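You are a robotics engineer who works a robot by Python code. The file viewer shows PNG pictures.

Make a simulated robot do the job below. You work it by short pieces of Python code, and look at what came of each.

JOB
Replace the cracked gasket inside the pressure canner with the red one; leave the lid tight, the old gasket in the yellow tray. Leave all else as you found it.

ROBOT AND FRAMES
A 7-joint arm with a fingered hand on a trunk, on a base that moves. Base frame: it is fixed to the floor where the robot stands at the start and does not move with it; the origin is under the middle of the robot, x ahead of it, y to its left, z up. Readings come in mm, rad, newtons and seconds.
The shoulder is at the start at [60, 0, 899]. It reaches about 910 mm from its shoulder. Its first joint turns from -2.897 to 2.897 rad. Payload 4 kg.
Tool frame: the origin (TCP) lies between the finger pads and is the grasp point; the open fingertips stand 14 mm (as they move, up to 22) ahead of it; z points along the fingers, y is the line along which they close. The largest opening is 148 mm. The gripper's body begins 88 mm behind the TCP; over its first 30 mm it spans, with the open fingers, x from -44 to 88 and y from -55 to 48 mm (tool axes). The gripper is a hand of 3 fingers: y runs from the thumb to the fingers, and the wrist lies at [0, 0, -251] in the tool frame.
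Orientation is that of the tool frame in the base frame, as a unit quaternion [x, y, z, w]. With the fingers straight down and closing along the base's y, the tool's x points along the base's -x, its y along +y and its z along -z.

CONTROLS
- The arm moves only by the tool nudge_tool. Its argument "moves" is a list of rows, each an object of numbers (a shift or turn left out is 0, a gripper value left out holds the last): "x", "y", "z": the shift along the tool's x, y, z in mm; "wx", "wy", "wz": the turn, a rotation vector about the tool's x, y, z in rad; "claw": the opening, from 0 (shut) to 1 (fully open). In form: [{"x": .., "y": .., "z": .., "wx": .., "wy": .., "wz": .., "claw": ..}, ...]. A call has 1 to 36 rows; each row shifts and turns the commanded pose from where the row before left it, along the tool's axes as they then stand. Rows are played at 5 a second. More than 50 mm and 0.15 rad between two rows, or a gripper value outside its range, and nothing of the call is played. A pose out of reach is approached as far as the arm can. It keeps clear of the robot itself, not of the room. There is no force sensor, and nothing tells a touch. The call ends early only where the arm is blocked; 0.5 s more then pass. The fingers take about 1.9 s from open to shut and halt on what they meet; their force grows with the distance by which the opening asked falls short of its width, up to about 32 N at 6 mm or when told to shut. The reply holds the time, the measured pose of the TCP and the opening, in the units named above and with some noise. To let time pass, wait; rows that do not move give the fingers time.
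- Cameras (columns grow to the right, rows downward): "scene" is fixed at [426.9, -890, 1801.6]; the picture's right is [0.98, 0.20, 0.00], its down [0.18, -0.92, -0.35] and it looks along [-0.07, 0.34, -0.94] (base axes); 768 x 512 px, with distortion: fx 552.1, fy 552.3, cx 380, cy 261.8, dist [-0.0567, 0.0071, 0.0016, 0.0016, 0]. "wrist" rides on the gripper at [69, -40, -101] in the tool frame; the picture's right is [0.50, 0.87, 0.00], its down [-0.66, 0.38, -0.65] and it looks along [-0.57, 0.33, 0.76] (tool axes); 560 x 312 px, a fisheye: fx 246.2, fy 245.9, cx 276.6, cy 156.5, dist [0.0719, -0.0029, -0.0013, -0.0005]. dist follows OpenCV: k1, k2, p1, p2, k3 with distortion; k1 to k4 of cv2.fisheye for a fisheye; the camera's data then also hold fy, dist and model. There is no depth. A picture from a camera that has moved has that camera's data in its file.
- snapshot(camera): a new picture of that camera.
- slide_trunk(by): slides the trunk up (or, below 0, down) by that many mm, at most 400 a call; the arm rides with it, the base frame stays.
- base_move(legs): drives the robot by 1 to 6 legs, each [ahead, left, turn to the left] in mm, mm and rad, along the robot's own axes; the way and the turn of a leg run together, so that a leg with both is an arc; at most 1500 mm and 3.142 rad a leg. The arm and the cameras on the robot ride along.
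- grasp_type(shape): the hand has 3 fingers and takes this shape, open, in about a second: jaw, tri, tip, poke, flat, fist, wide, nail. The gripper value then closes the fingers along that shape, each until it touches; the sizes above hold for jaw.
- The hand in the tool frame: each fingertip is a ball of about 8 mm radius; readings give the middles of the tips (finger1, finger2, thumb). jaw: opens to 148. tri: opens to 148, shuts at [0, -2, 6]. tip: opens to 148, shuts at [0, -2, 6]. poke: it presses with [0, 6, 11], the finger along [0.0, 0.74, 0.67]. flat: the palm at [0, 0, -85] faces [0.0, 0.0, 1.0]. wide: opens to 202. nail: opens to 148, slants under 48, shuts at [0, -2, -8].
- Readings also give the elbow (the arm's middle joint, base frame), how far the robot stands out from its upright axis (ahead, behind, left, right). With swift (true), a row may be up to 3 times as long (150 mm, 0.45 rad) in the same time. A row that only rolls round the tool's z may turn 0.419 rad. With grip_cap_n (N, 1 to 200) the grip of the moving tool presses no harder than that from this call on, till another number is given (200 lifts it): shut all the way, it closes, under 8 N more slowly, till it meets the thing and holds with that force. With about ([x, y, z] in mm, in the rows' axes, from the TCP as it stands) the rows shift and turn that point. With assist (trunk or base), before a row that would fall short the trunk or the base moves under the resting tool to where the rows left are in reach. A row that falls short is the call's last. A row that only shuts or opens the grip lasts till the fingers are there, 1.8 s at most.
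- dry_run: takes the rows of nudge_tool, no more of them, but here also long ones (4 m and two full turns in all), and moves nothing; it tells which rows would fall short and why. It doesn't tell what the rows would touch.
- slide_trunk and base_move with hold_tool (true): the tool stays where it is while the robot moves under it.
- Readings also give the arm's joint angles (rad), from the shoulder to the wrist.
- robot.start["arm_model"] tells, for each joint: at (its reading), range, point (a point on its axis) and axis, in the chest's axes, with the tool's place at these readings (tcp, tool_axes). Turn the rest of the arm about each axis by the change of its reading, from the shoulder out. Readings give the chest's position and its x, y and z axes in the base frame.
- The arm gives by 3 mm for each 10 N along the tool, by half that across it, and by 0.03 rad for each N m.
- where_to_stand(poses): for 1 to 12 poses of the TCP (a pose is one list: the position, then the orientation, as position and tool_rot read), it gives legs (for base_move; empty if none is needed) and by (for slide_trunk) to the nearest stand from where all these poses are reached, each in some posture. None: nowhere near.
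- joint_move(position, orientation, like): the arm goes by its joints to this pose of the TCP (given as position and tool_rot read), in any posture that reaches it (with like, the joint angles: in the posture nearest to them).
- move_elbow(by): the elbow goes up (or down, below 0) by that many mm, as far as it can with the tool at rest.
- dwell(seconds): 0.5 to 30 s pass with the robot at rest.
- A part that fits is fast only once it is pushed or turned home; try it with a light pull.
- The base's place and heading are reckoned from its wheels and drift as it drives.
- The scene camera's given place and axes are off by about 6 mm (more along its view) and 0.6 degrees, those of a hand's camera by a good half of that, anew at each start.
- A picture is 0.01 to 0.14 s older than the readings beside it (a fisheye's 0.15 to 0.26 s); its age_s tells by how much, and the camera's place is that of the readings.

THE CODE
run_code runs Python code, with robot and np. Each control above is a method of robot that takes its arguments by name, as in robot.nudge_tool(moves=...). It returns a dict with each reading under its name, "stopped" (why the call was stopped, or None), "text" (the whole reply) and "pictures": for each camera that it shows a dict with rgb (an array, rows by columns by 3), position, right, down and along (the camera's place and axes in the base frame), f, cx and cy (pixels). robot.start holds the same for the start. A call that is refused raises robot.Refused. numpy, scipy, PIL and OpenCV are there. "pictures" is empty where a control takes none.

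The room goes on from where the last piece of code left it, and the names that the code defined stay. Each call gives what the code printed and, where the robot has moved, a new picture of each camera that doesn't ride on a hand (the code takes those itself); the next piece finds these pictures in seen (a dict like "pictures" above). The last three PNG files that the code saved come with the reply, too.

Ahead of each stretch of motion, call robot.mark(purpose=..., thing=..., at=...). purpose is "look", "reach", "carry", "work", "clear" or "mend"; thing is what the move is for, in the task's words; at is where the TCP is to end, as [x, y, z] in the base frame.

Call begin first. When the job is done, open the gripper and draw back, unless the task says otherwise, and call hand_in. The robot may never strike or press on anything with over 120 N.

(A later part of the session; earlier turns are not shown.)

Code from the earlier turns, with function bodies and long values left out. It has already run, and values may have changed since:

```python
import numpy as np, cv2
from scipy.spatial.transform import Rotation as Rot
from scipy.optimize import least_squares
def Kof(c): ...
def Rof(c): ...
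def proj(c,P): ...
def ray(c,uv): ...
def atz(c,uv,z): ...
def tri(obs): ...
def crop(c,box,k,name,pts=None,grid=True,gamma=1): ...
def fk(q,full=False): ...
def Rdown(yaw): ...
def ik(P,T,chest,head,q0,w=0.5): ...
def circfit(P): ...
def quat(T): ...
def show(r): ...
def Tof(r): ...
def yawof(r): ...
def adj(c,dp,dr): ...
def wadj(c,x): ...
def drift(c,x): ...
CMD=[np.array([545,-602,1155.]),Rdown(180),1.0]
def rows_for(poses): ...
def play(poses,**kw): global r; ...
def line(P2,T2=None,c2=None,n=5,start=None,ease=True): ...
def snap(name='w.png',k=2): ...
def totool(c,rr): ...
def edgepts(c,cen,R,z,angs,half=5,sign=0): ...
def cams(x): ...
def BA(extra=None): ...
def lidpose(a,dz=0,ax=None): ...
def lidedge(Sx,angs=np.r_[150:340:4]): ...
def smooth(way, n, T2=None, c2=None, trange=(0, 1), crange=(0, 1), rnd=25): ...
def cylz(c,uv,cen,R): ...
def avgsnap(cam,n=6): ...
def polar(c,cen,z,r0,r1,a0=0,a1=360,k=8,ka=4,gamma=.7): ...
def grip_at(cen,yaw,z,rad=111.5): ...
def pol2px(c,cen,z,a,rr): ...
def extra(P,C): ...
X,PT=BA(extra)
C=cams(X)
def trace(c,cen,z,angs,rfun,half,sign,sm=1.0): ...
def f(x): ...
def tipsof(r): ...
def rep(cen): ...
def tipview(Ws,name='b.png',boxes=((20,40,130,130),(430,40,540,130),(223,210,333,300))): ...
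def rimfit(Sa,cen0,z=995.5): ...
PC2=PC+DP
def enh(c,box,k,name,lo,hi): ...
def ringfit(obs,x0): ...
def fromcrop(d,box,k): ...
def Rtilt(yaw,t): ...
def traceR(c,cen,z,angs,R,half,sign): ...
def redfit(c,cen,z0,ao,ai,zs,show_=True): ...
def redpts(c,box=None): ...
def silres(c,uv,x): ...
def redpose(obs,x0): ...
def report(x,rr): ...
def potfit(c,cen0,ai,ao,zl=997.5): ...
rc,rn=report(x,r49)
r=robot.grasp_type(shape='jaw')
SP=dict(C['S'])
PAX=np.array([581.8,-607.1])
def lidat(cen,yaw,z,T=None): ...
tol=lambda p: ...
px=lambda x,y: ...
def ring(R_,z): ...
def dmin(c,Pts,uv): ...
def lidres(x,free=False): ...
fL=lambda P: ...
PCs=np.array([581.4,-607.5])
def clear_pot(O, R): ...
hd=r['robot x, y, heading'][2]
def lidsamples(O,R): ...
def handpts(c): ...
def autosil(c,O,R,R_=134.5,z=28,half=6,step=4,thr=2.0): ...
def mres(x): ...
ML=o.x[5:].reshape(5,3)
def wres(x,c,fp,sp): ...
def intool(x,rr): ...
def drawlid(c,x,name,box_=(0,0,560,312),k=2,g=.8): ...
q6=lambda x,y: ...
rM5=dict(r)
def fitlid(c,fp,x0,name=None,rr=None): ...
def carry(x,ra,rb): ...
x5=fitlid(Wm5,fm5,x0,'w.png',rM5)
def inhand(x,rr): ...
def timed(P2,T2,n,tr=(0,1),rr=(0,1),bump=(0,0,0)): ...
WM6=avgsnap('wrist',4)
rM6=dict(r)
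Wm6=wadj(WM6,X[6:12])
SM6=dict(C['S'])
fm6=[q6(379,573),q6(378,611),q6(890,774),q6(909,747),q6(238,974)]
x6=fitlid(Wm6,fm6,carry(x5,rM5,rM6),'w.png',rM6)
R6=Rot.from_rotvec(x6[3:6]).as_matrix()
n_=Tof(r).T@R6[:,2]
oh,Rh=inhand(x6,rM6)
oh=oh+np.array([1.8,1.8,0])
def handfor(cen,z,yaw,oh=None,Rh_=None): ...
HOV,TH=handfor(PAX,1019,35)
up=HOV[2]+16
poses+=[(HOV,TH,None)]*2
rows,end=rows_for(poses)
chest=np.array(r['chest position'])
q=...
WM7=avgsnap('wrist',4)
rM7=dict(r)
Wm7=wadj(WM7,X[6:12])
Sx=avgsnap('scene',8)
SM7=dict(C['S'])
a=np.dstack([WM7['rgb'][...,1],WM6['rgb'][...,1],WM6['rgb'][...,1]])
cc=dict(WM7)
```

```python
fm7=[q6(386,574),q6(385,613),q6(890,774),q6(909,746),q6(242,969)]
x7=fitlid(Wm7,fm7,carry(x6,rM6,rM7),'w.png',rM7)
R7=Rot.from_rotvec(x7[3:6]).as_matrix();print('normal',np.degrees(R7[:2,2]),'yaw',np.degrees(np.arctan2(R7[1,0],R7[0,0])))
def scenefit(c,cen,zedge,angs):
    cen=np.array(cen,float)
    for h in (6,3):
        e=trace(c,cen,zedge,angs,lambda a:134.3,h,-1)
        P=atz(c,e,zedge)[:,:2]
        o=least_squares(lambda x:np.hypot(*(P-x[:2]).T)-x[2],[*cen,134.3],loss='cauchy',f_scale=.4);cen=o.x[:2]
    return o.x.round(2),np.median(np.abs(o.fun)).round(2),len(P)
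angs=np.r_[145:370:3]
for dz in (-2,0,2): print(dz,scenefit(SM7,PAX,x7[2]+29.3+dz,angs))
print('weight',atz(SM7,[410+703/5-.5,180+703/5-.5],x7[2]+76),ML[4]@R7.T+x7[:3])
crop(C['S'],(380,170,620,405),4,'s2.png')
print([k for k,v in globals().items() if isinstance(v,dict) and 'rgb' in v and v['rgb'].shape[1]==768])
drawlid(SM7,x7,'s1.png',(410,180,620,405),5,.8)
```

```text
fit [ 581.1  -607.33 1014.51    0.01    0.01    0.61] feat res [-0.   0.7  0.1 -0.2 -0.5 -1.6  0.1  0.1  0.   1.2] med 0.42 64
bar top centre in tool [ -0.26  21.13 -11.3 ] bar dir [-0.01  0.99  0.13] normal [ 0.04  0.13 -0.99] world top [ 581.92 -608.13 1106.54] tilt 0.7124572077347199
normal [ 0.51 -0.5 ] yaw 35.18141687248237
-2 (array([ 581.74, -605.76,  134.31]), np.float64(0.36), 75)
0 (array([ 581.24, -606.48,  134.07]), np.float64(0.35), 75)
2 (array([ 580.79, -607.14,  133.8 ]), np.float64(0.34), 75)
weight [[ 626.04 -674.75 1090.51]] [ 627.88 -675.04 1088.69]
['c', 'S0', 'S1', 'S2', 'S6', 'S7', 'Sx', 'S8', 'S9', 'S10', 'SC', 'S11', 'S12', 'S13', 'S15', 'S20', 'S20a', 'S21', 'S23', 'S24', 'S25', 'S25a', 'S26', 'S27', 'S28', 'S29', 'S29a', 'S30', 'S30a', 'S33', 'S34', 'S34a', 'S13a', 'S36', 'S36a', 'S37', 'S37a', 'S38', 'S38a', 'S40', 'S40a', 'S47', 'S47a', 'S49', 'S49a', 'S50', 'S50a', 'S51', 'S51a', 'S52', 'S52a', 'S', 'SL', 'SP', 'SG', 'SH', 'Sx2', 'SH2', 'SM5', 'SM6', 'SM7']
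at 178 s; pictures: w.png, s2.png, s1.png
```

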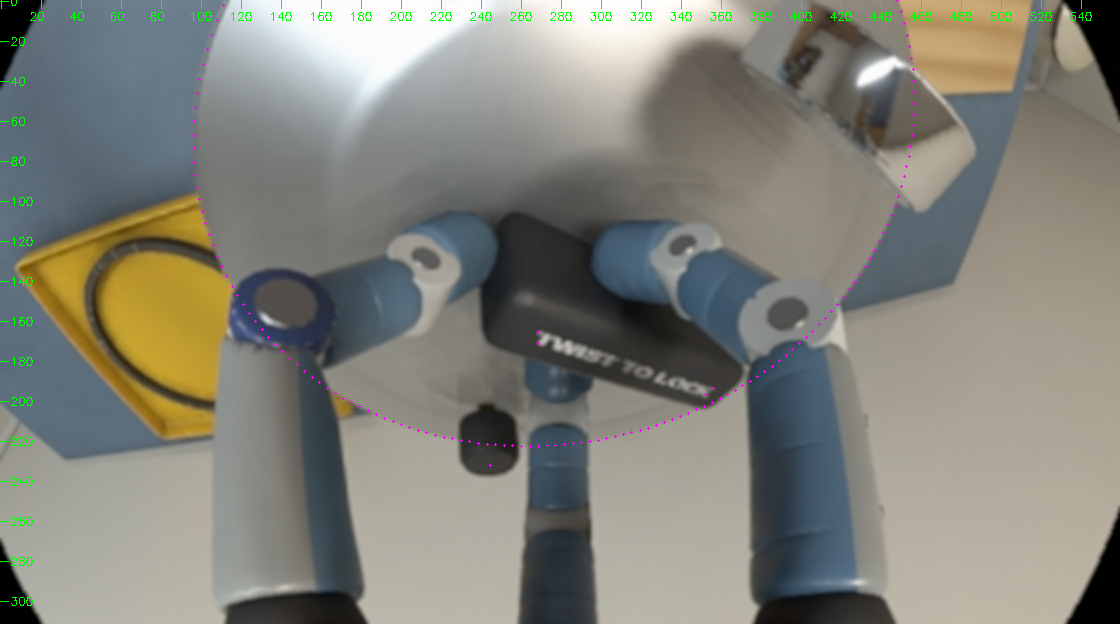

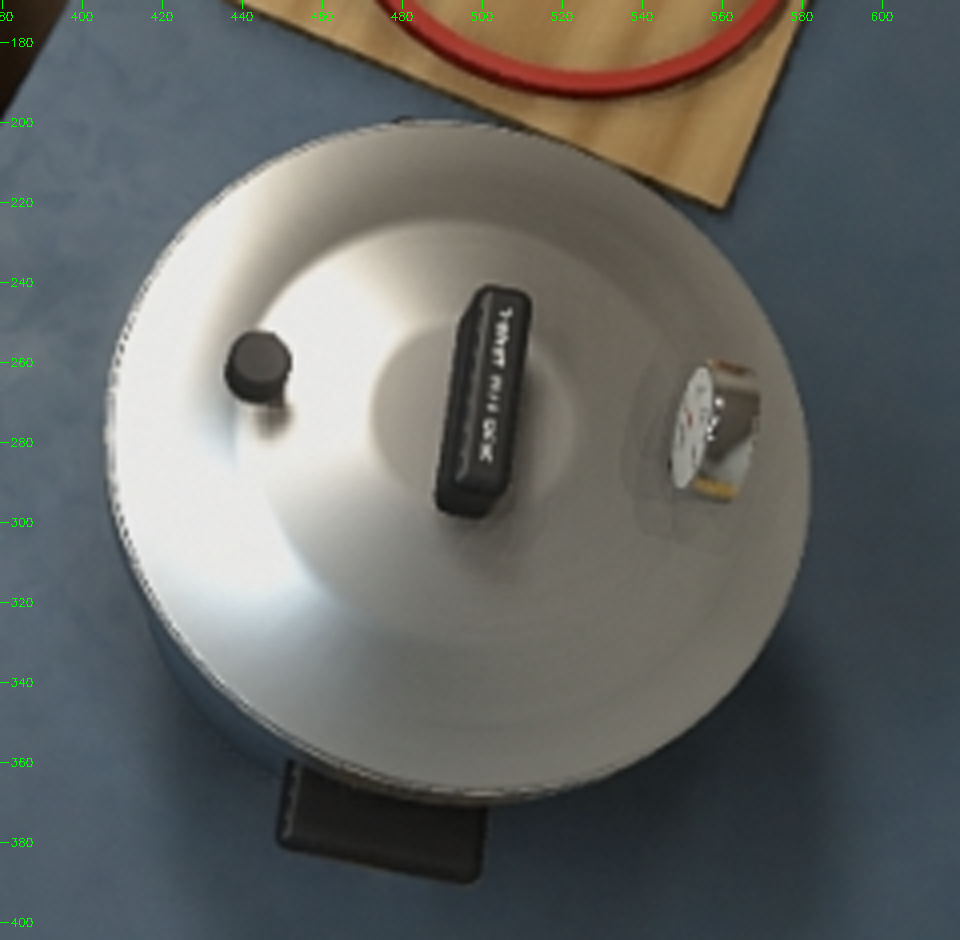

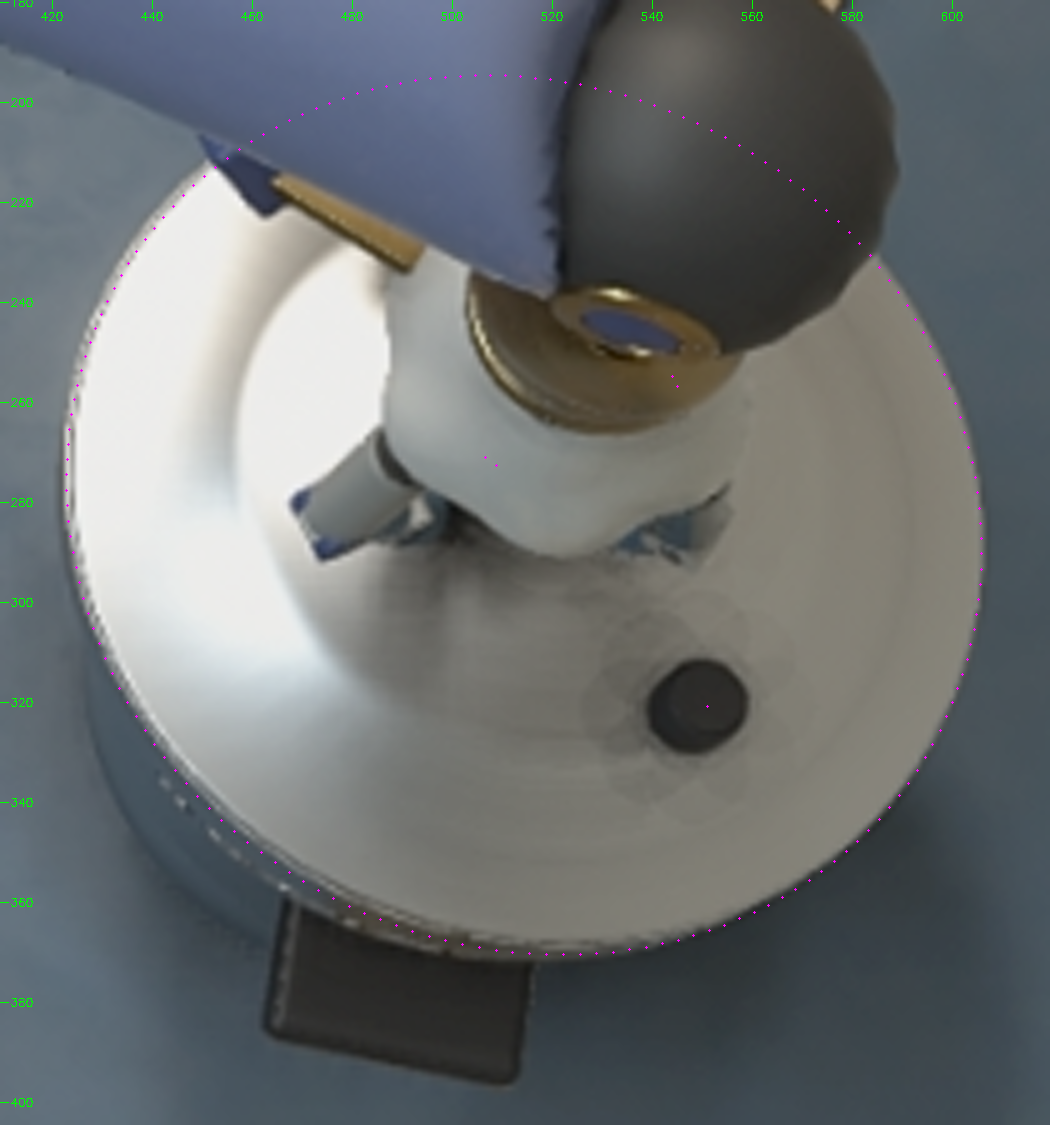

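```python
print('closed ref',scenefit(C['S'],(558.6,-602.3),1004,angs))
oh,Rh=inhand(x7,rM7)
ERR=np.array(r['position'])-CMD[0];ERRR=Tof(r)@CMD[1].T
# commanded pose that puts the lid (as the wrist camera sees it) at cen,z,yaw, allowing for the standing error
def cmdfor(cen,z,yaw):
    P,T=handfor(cen,z,yaw);return P-ERR*[.5,.5,.8],ERRR.T@T if False else T
AXW=np.array([581.3,-607.9])
P2,T2=cmdfor(AXW,982,35);print(P2,CMD[0],np.degrees(Rot.from_matrix(T2@CMD[1].T).as_rotvec()))
robot.mark(purpose='carry',thing='canner lid',at=[float(v) for v in P2])
poses=smooth([P2+[0,0,22],P2],10,T2,None,trange=(0,.4),rnd=4);poses+=[(P2,T2,None)]*2
play(poses)
print(r['fingertips'])
def look(tag=''):
    global Wn,Sn,rn
    W_=avgsnap('wrist',4);rn=dict(r);Wn=wadj(W_,X[6:12])
    Sx=avgsnap('scene',8);Sn=dict(C['S']);Sn['rgb']=Sx['rgb']
    a=np.dstack([Wn['rgb'][...,1],WM7['rgb'][...,1],WM7['rgb'][...,1]]);cc=dict(Wn);cc['rgb']=a
    crop(cc,(0,0,560,312),2,'w2.png',gamma=.7);crop(Wn,(205,70,385,250),6,'w1.png',gamma=.6);crop(Sn,(410,180,620,405),5,'s1.png',gamma=0.8)
    return Wn,Sn,rn
Wm8,SM8,rM8=look()
```

```text
closed ref (array([ 558.3 , -601.99,  135.56]), np.float64(0.22), 75)
[ 565.31 -618.89 1061.89] [ 566.07 -619.3  1094.9 ] [-0.41 -0.32  0.13]
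{'time_s': 180.7, 'position': [564.7, -618.9, 1061.1], 'width': 31.8, 'joint angles': [-0.223, 0.536, -0.105, 1.332, 0.182, 1.208, -0.819], 'stopped': None} yaw 35.76 tilt [4.91 6.09]
  err [-0.61 -0.01 -0.79] rot err deg [-0.18 -0.05  0.17]
[[17.0, 9.6, 5.9], [-14.6, 9.0, 5.0], [0.4, -26.0, 4.3]]
at 181 s; pictures: scene, w2.png, w1.png, s1.png
```

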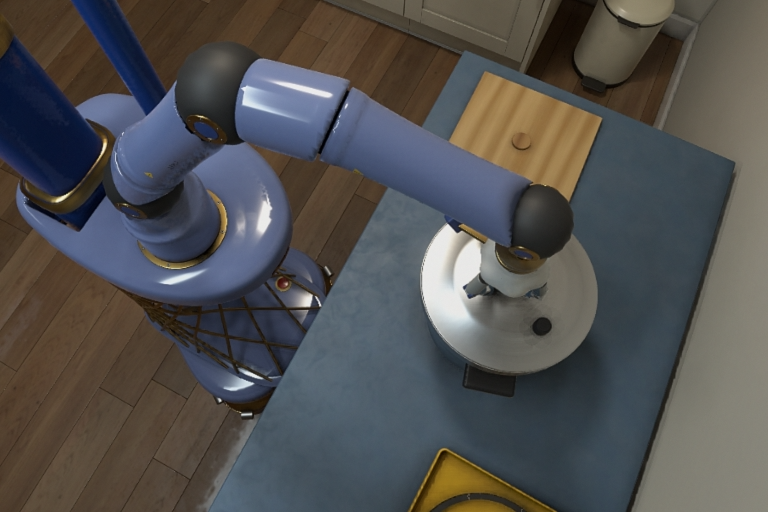

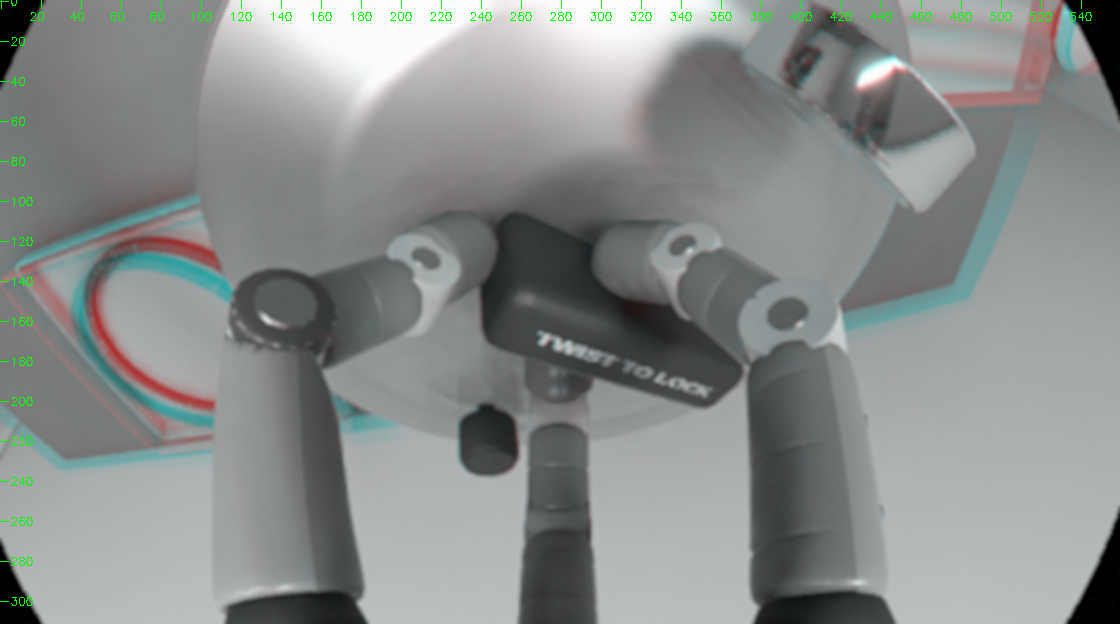

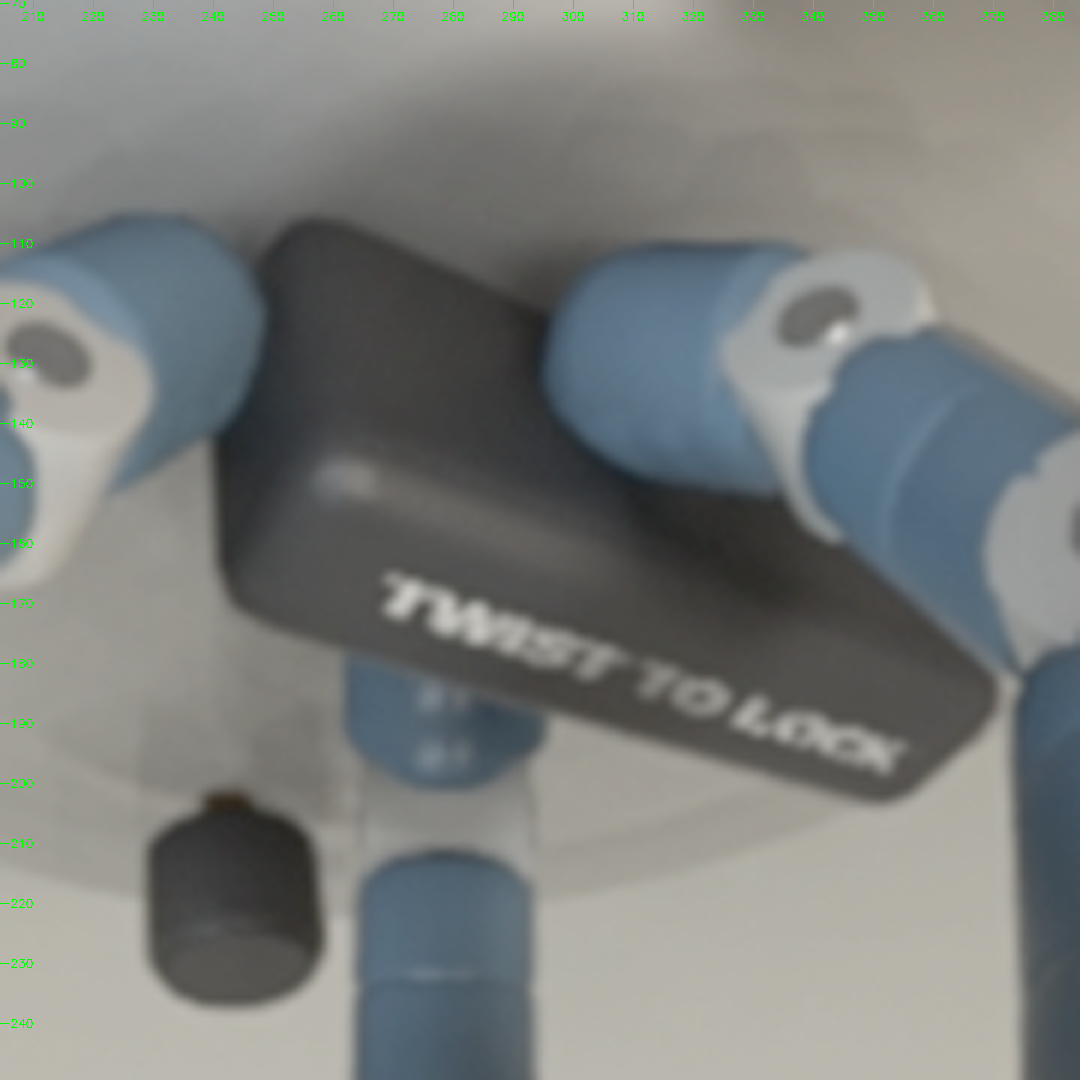

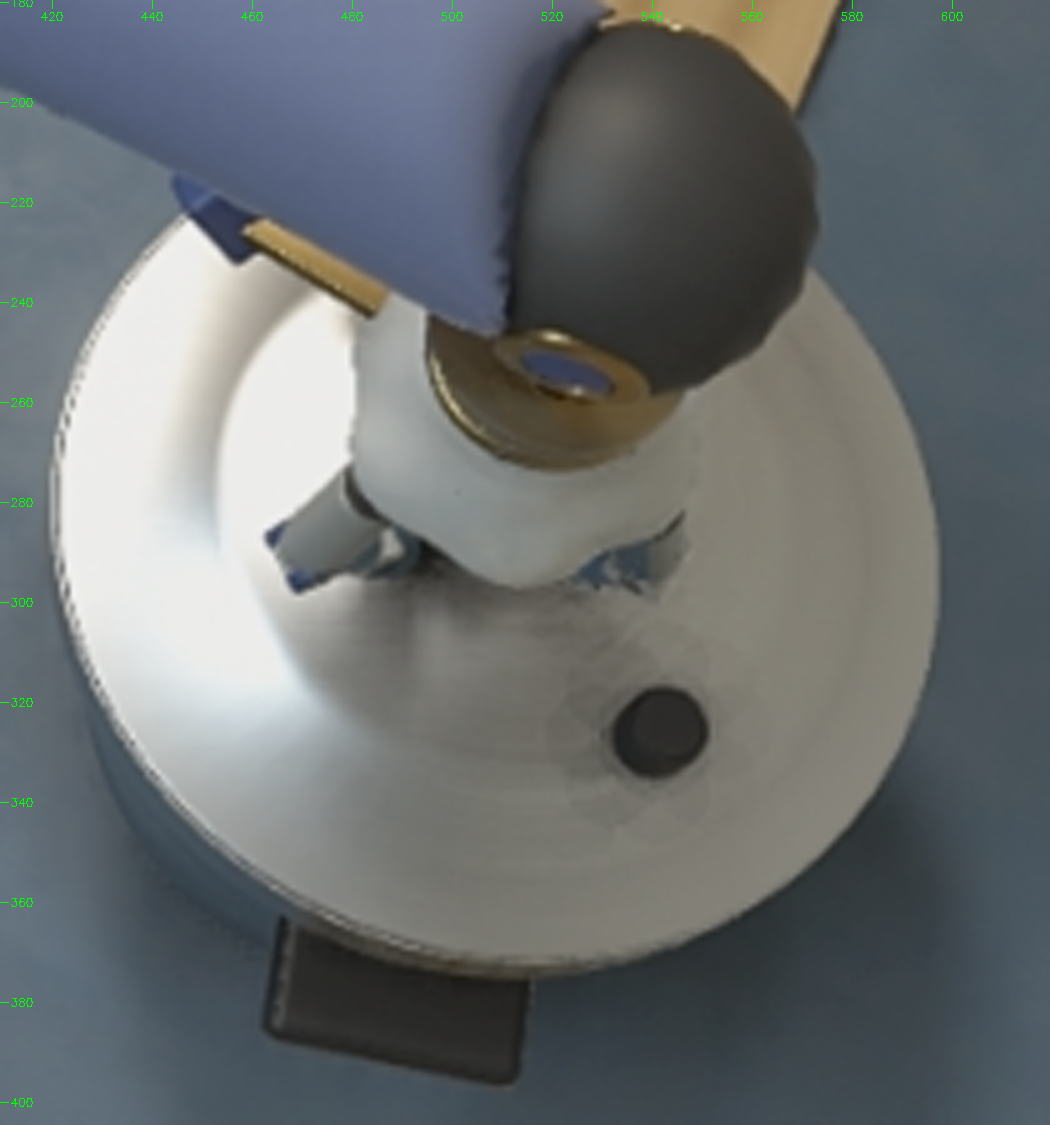

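```python
x8=fitlid(Wm8,[q6(389,576),q6(387,614),q6(890,774),q6(908,745),q6(240,969)],carry(x7,rM7,rM8),None,rM8)
print(scenefit(SM8,PAX,x8[2]+29.3,angs))
P2=CMD[0]+[0.5,-0.3,-6.5]
robot.mark(purpose='carry',thing='canner lid',at=[float(v) for v in P2])
poses=line(P2,n=4);poses+=[(P2,CMD[1],None)]*2
play(poses)
print(r['fingertips'])
Wm9,SM9,rM9=look()
```

```text
fit [ 580.15 -608.05  982.91   -0.01    0.      0.61] feat res [-0.1  0.4  0.2 -0.3 -0.6 -1.6  0.2  0.2  0.   1.3] med 0.33 64
bar top centre in tool [  0.67  21.16 -11.13] bar dir [-0.02  0.99  0.14] normal [ 0.04  0.14 -0.99] world top [ 580.38 -607.28 1074.94] tilt 0.5011825897857842
(array([ 579.78, -605.77,  135.03]), np.float64(0.33), 75)
{'time_s': 182.0, 'position': [566.1, -619.6, 1057.3], 'width': 31.7, 'joint angles': [-0.218, 0.541, -0.103, 1.335, 0.187, 1.199, -0.822], 'stopped': None} yaw 35.60 tilt [5.22 6.18]
  err [ 0.29 -0.41  1.91] rot err deg [-0.07 -0.35  0.01]
[[15.5, 9.2, 5.5], [-15.2, 8.4, 5.0], [0.4, -26.0, 4.3]]
at 182 s; pictures: scene, w2.png, w1.png, s1.png
```

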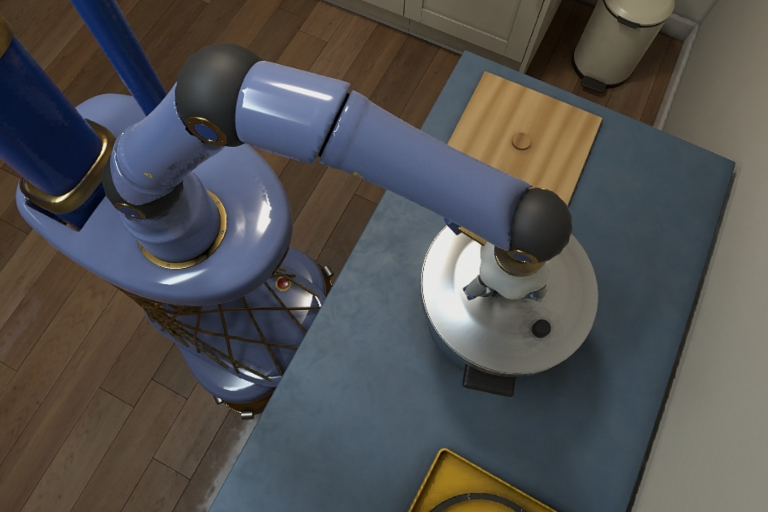

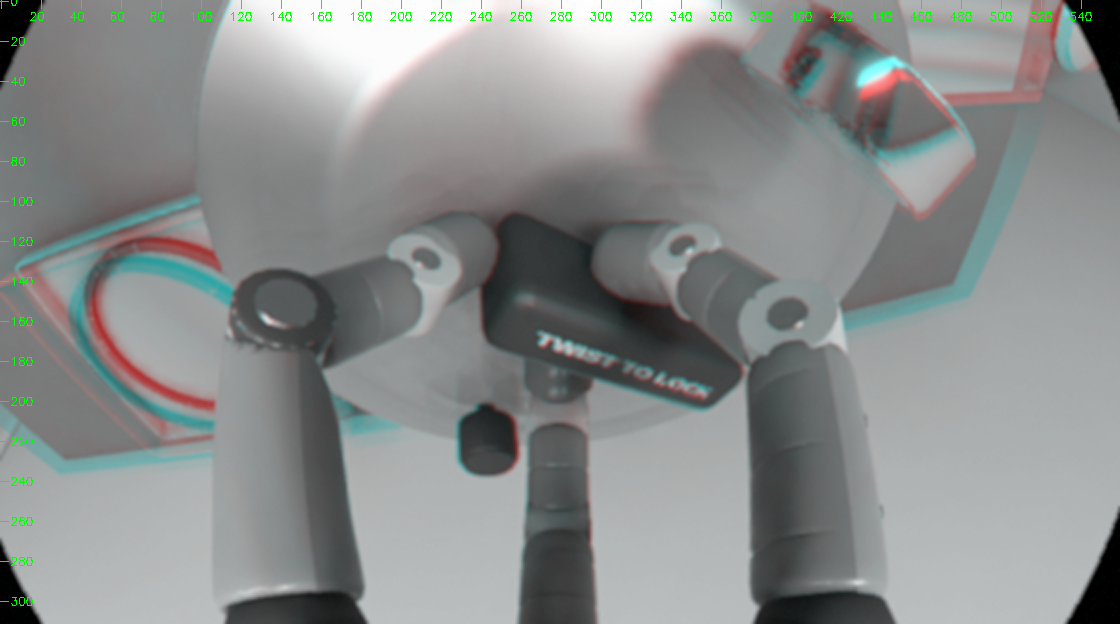

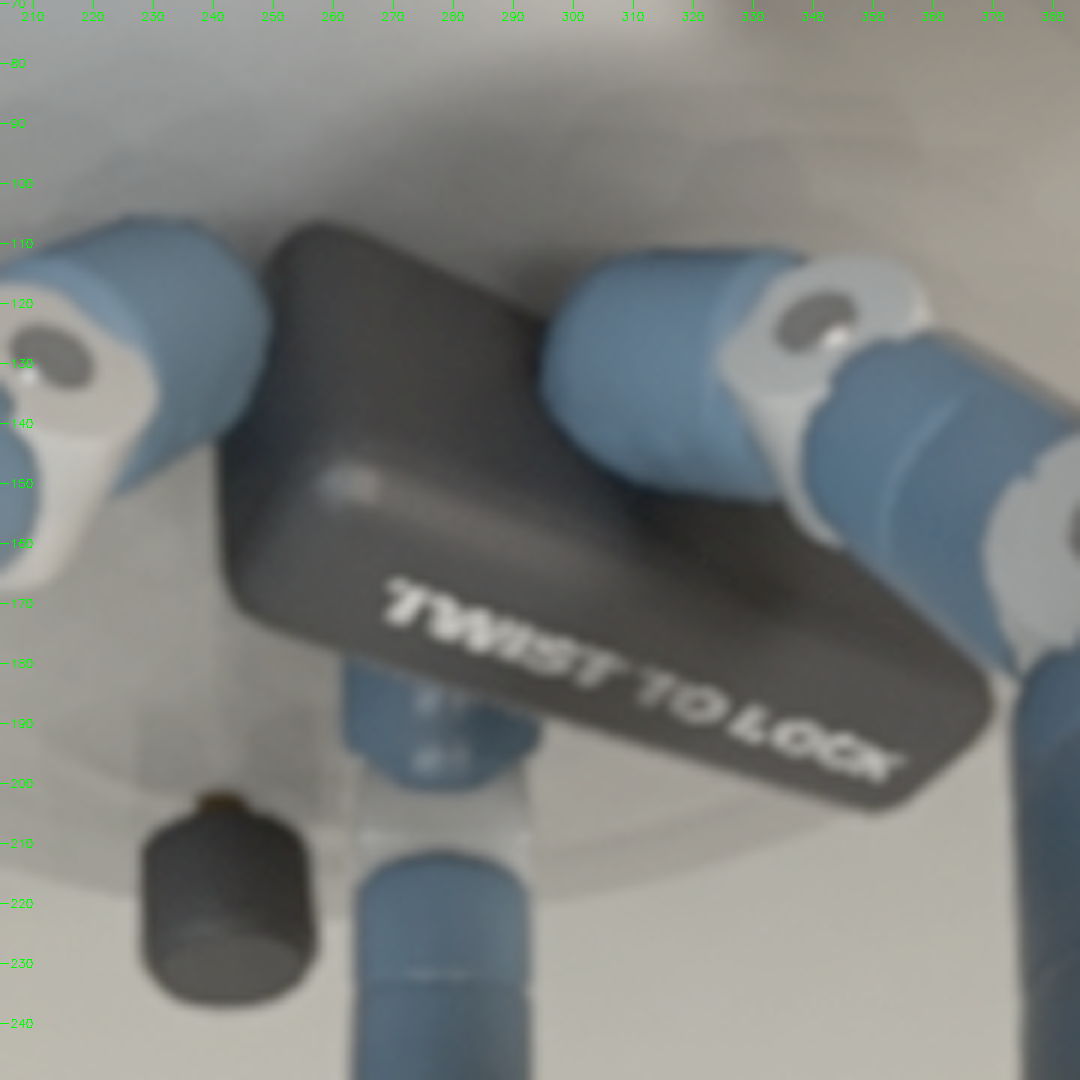

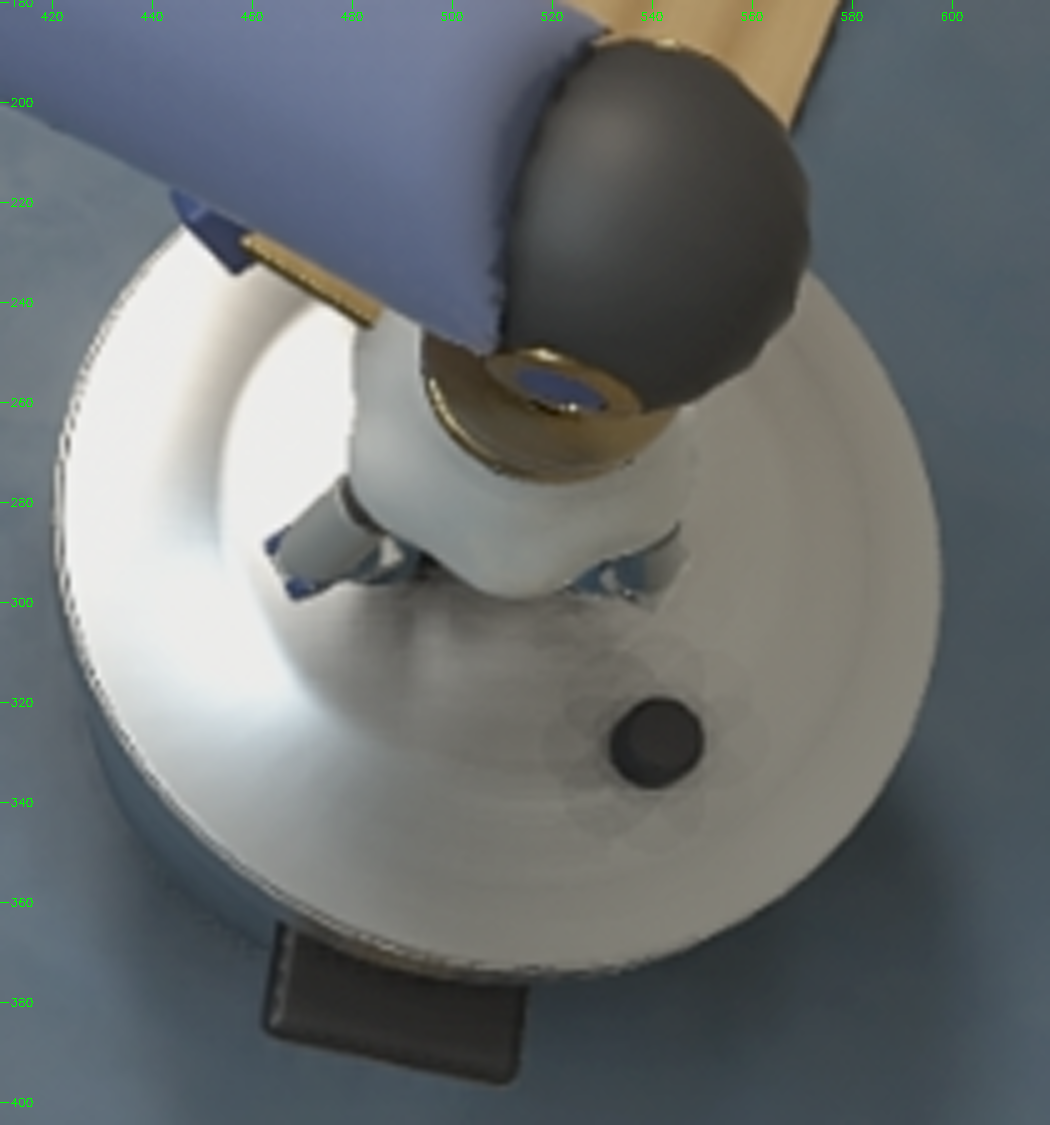

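```python
x9=fitlid(Wm9,[q6(389,580),q6(388,619),q6(885,781),q6(905,753),q6(234,969)],carry(x8,rM8,rM9),None,rM9)
print(scenefit(SM9,PAX,x9[2]+29.3,angs))
AXT=np.array([581.7,-607.6,0.])
P00,T00=CMD[0].copy(),CMD[1].copy()
def twist(a,dz):  # a deg clockwise from the set-down pose
    R=Rot.from_euler('z',-a,degrees=True).as_matrix();ax=np.r_[AXT[:2],P00[2]]
    return (ax+R@(P00-ax)+[0,0,dz],R@T00,None)
def tw(a0,a1,z0,z1,n):
    e=lambda u:0.5*u+0.5*(3*u*u-2*u**3)
    ps=[twist(a0+(a1-a0)*e(i/n),z0+(z1-z0)*e(i/n)) for i in range(1,n+1)];return ps+[ps[-1]]*2
poses=tw(0,85,0,-3.2,14)
robot.mark(purpose='work',thing='canner lid',at=[float(v) for v in poses[-1][0]])
play(poses)
print(r['fingertips'])
Wm10,SM10,rM10=look()
```

```text
fit [ 581.23 -609.66  980.49   -0.     -0.      0.6 ] feat res [ 0.1  0.3  0.1 -0.6 -0.5 -1.6  0.   0.1  0.1  1.4] med 0.4 64
bar top centre in tool [ -0.19  19.75 -12.65] bar dir [-0.03  0.99  0.13] normal [ 0.04  0.13 -0.99] world top [ 580.96 -609.73 1072.53] tilt 0.17062742209420714
(array([ 581.05, -607.21,  135.05]), np.float64(0.18), 75)
{'time_s': 185.4, 'position': [566.0, -593.8, 1054.5], 'width': 32.6, 'joint angles': [-0.609, 0.552, -0.482, 1.389, 0.197, 1.134, 0.721], 'stopped': None} yaw -49.44 tilt [ 6.8  -4.19]
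  err [-2.77 -1.02  2.31] rot err deg [ 0.13 -0.14  0.02]
[[16.2, 8.7, 4.5], [-14.0, 11.1, 5.0], [0.0, -25.6, 4.8]]
at 185 s; pictures: scene, w2.png, w1.png, s1.png
```

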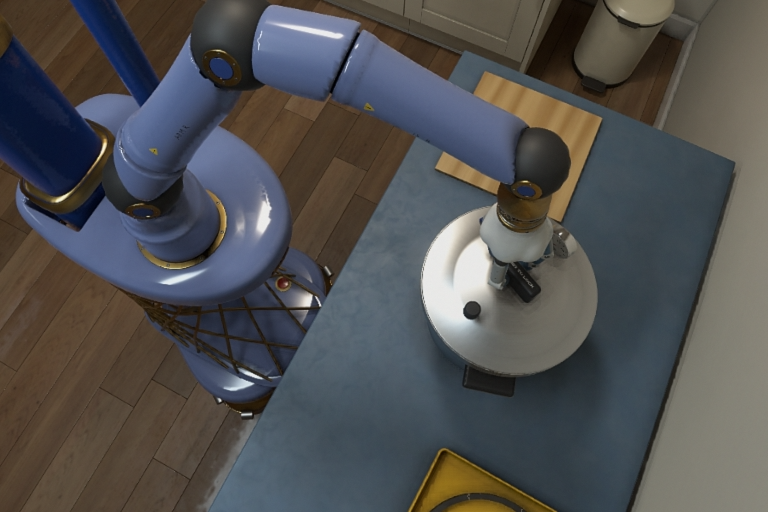

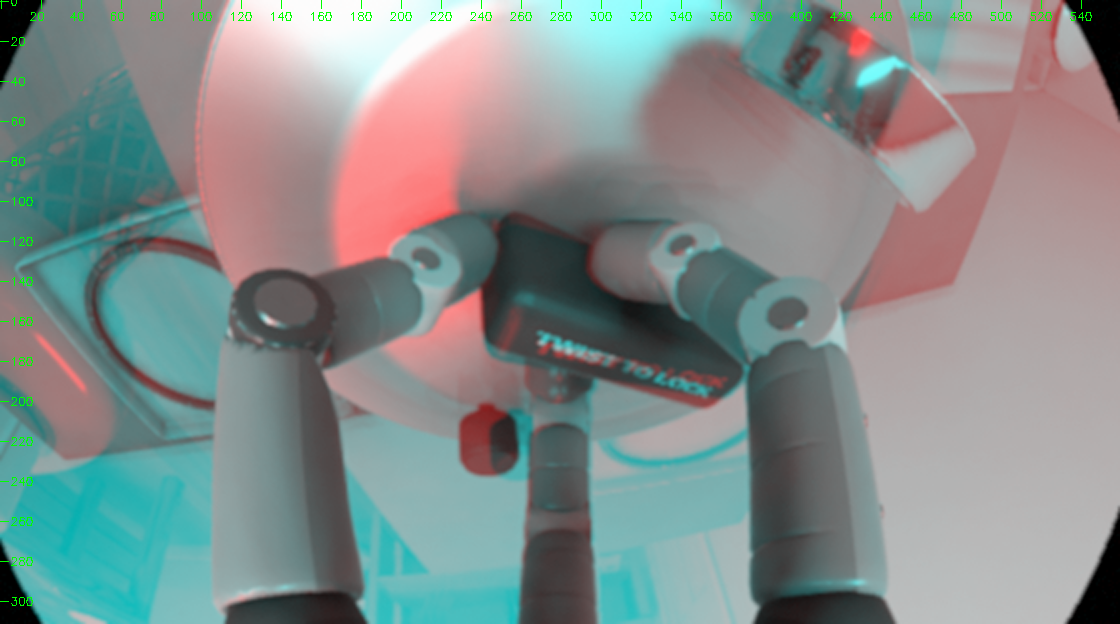

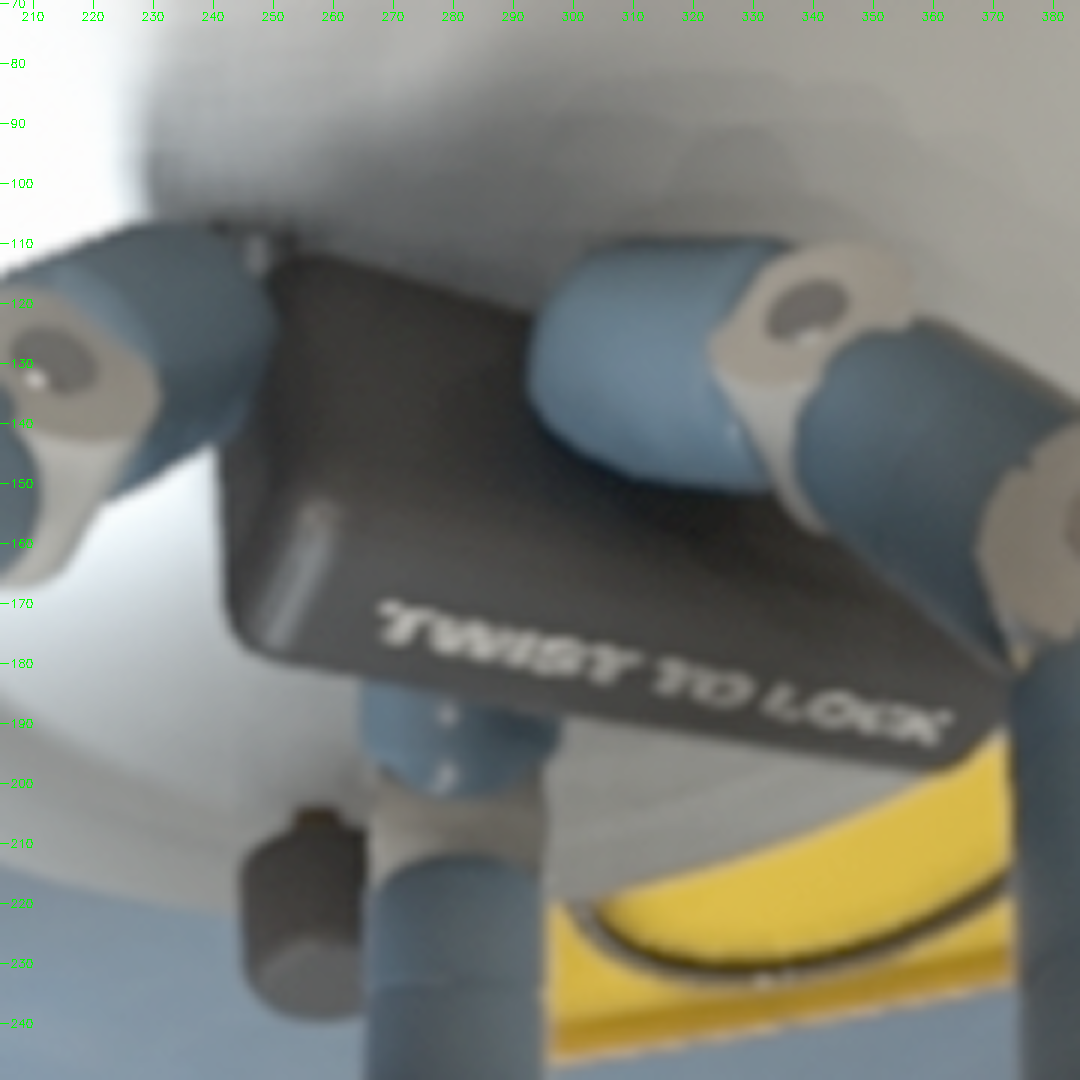

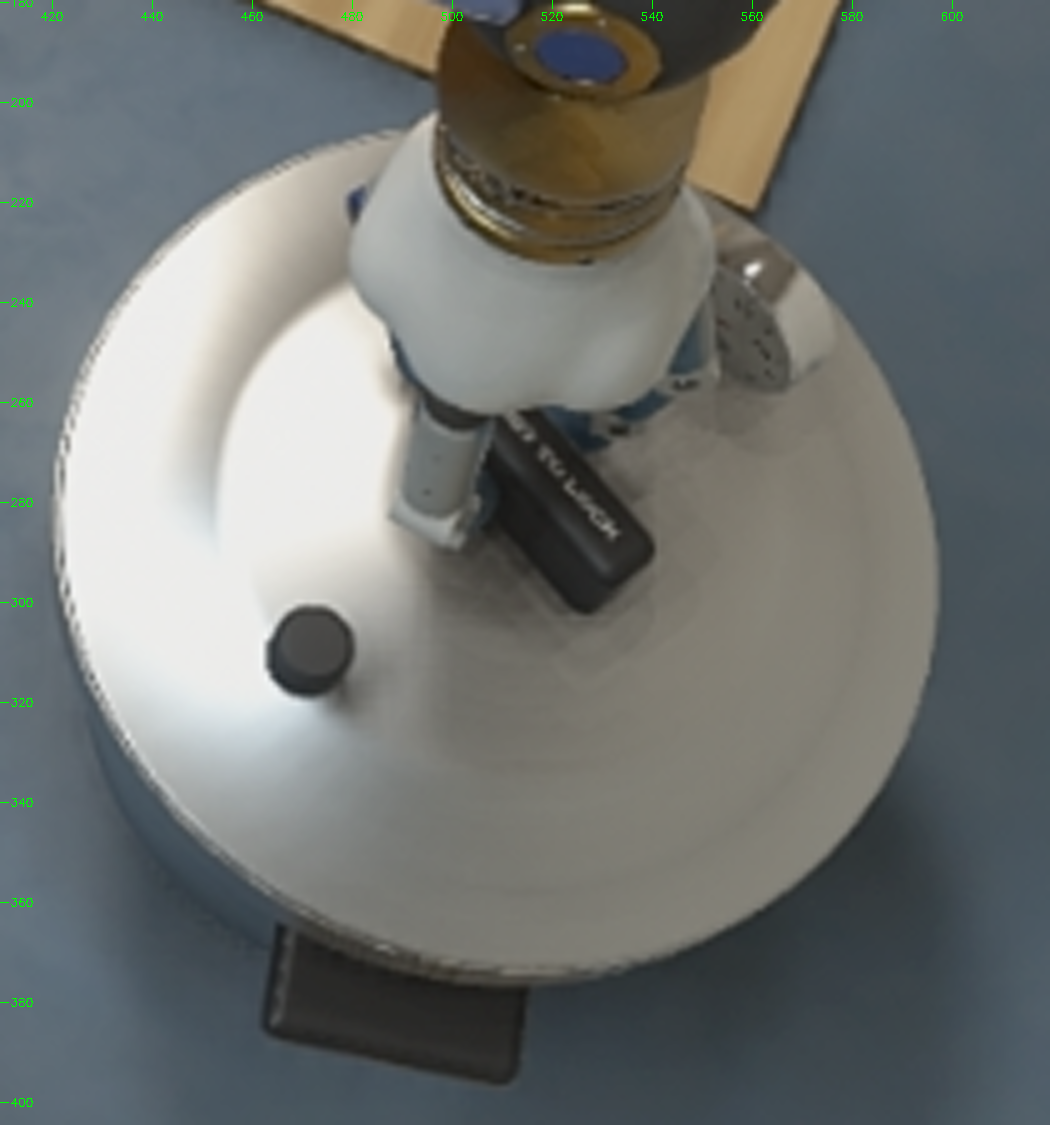

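```python
x0=np.r_[581.3,-608,977.5,0,0,np.radians(-40)]
x10=fitlid(Wm10,[q6(384,602),q6(384,640),q6(938,743),q6(953,712),q6(318,980)],x0,'w.png',rM10)
print('yaw',np.degrees(x10[5]))
print(scenefit(SM10,PAX,x10[2]+29.3,angs))
def weightpos(c,guess,z):
    # centroid of the dark vent weight
    u=proj(c,np.r_[guess,z])[0];g=c['rgb'].astype(float).mean(2);yy,xx=np.mgrid[:g.shape[0],:g.shape[1]]
    for _ in range(3):
        m=(np.hypot(xx-u[0],yy-u[1])<13)*np.clip((85-g)/25,0,1);u=np.array([(m*xx).sum(),(m*yy).sum()])/m.sum()
    return atz(c,u,z)[0]
def lidyaw(c,yaw0,cen=PCs,z=1045):
    a=np.radians(yaw0-90);p_=weightpos(c,cen+82*np.array([np.cos(a),np.sin(a)]),z);d=p_[:2]-cen;return round(np.degrees(np.arctan2(d[1],d[0]))+90,2),np.hypot(*d).round(2)
print('orig',lidyaw(C['S'],-90,np.array([558.5,-602.2]),1041),'set',lidyaw(SM9,35),'now',lidyaw(SM10,-40))
# silhouette height cue: same fixed z for each picture
for nm,c in (('SM8',SM8),('SM9',SM9),('SM10',SM10)): print(nm,scenefit(c,PAX,1004,np.r_[145:370:3]))
print(scenefit(C['S'],(558.6,-602.3),1004,angs))
```

```text
fit [ 579.88 -606.2   978.03    0.     -0.     -0.75] feat res [-0.1  0.1  0.7 -0.8 -2.  -0.2 -0.9  1.7  0.1  1.5] med 0.19 65
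bar top centre in tool [  2.66  20.35 -12.87] bar dir [0.1  0.99 0.14] normal [ 0.04  0.13 -0.99] world top [ 579.6  -606.45 1070.06] tilt 0.23342412467406126
yaw -43.22938039183037
(array([ 581.15, -607.18,  135.06]), np.float64(0.24), 75)
orig (np.float64(-88.18), np.float64(82.81)) set (np.float64(31.95), np.float64(80.54)) now (np.float64(-41.75), np.float64(81.78))
SM8 (array([ 582.55, -603.63,  134.96]), np.float64(0.36), 75)
SM9 (array([ 583.47, -606.01,  134.57]), np.float64(0.51), 75)
SM10 (array([ 581.77, -606.  ,  135.63]), np.float64(0.27), 75)
(array([ 558.3 , -601.99,  135.56]), np.float64(0.22), 75)
at 185 s; pictures: w.png
```

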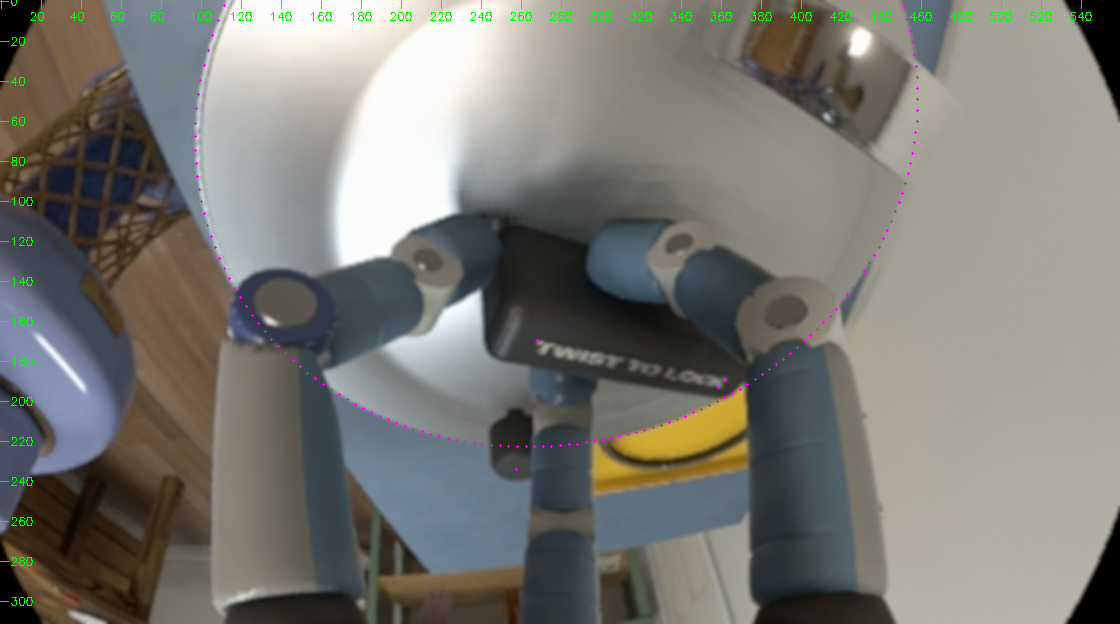

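```python
def tw2(a0,a1,z0,z1,n,d0=(0,0),d1=(0,0)):
    # d: shift of the hand in the frame that turns with it (as at a=0)
    e=lambda u:0.5*u+0.5*(3*u*u-2*u**3);ps=[]
    for i in range(1,n+1):
        u=e(i/n);a=a0+(a1-a0)*u;P,T,_=twist(a,z0+(z1-z0)*u);d=np.array(d0)+(np.array(d1)-np.array(d0))*min(1,2*u)
        ps.append((P+Rot.from_euler('z',-a,degrees=True).apply(np.r_[d,0]),T,None))
    return ps+[ps[-1]]*2
D1=Rot.from_euler('z',85,degrees=True).apply([-2.0,-0.8,0])[:2];print(D1)
poses=tw2(85,125,-3.2,-4.0,8,(0,0),D1)
robot.mark(purpose='work',thing='canner lid',at=[float(v) for v in poses[-1][0]])
play(poses,grip_cap_n=200)
print(r['fingertips'])
Wm11,SM11,rM11=look()
print('lid yaw',lidyaw(SM11,-75),scenefit(SM11,PAX,1004,angs))
```

```text
[ 0.62 -2.06]
{'time_s': 187.9, 'position': [578.7, -587.8, 1053.5], 'width': 30.0, 'joint angles': [-0.688, 0.689, -0.627, 1.216, 0.26, 1.29, 1.422], 'stopped': None} yaw -90.28 tilt [ 2.39 -7.89]
  err [-0.58 -0.54  2.11] rot err deg [-0.28 -0.18 -0.82]
[[8.1, -8.2, -2.5], [-15.3, 14.6, 5.4], [0.2, -19.4, 2.8]]
lid yaw (np.float64(-57.15), np.float64(78.95)) (array([ 585.12, -605.24,  134.06]), np.float64(0.28), 75)
at 188 s; pictures: scene, w2.png, w1.png, s1.png
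```

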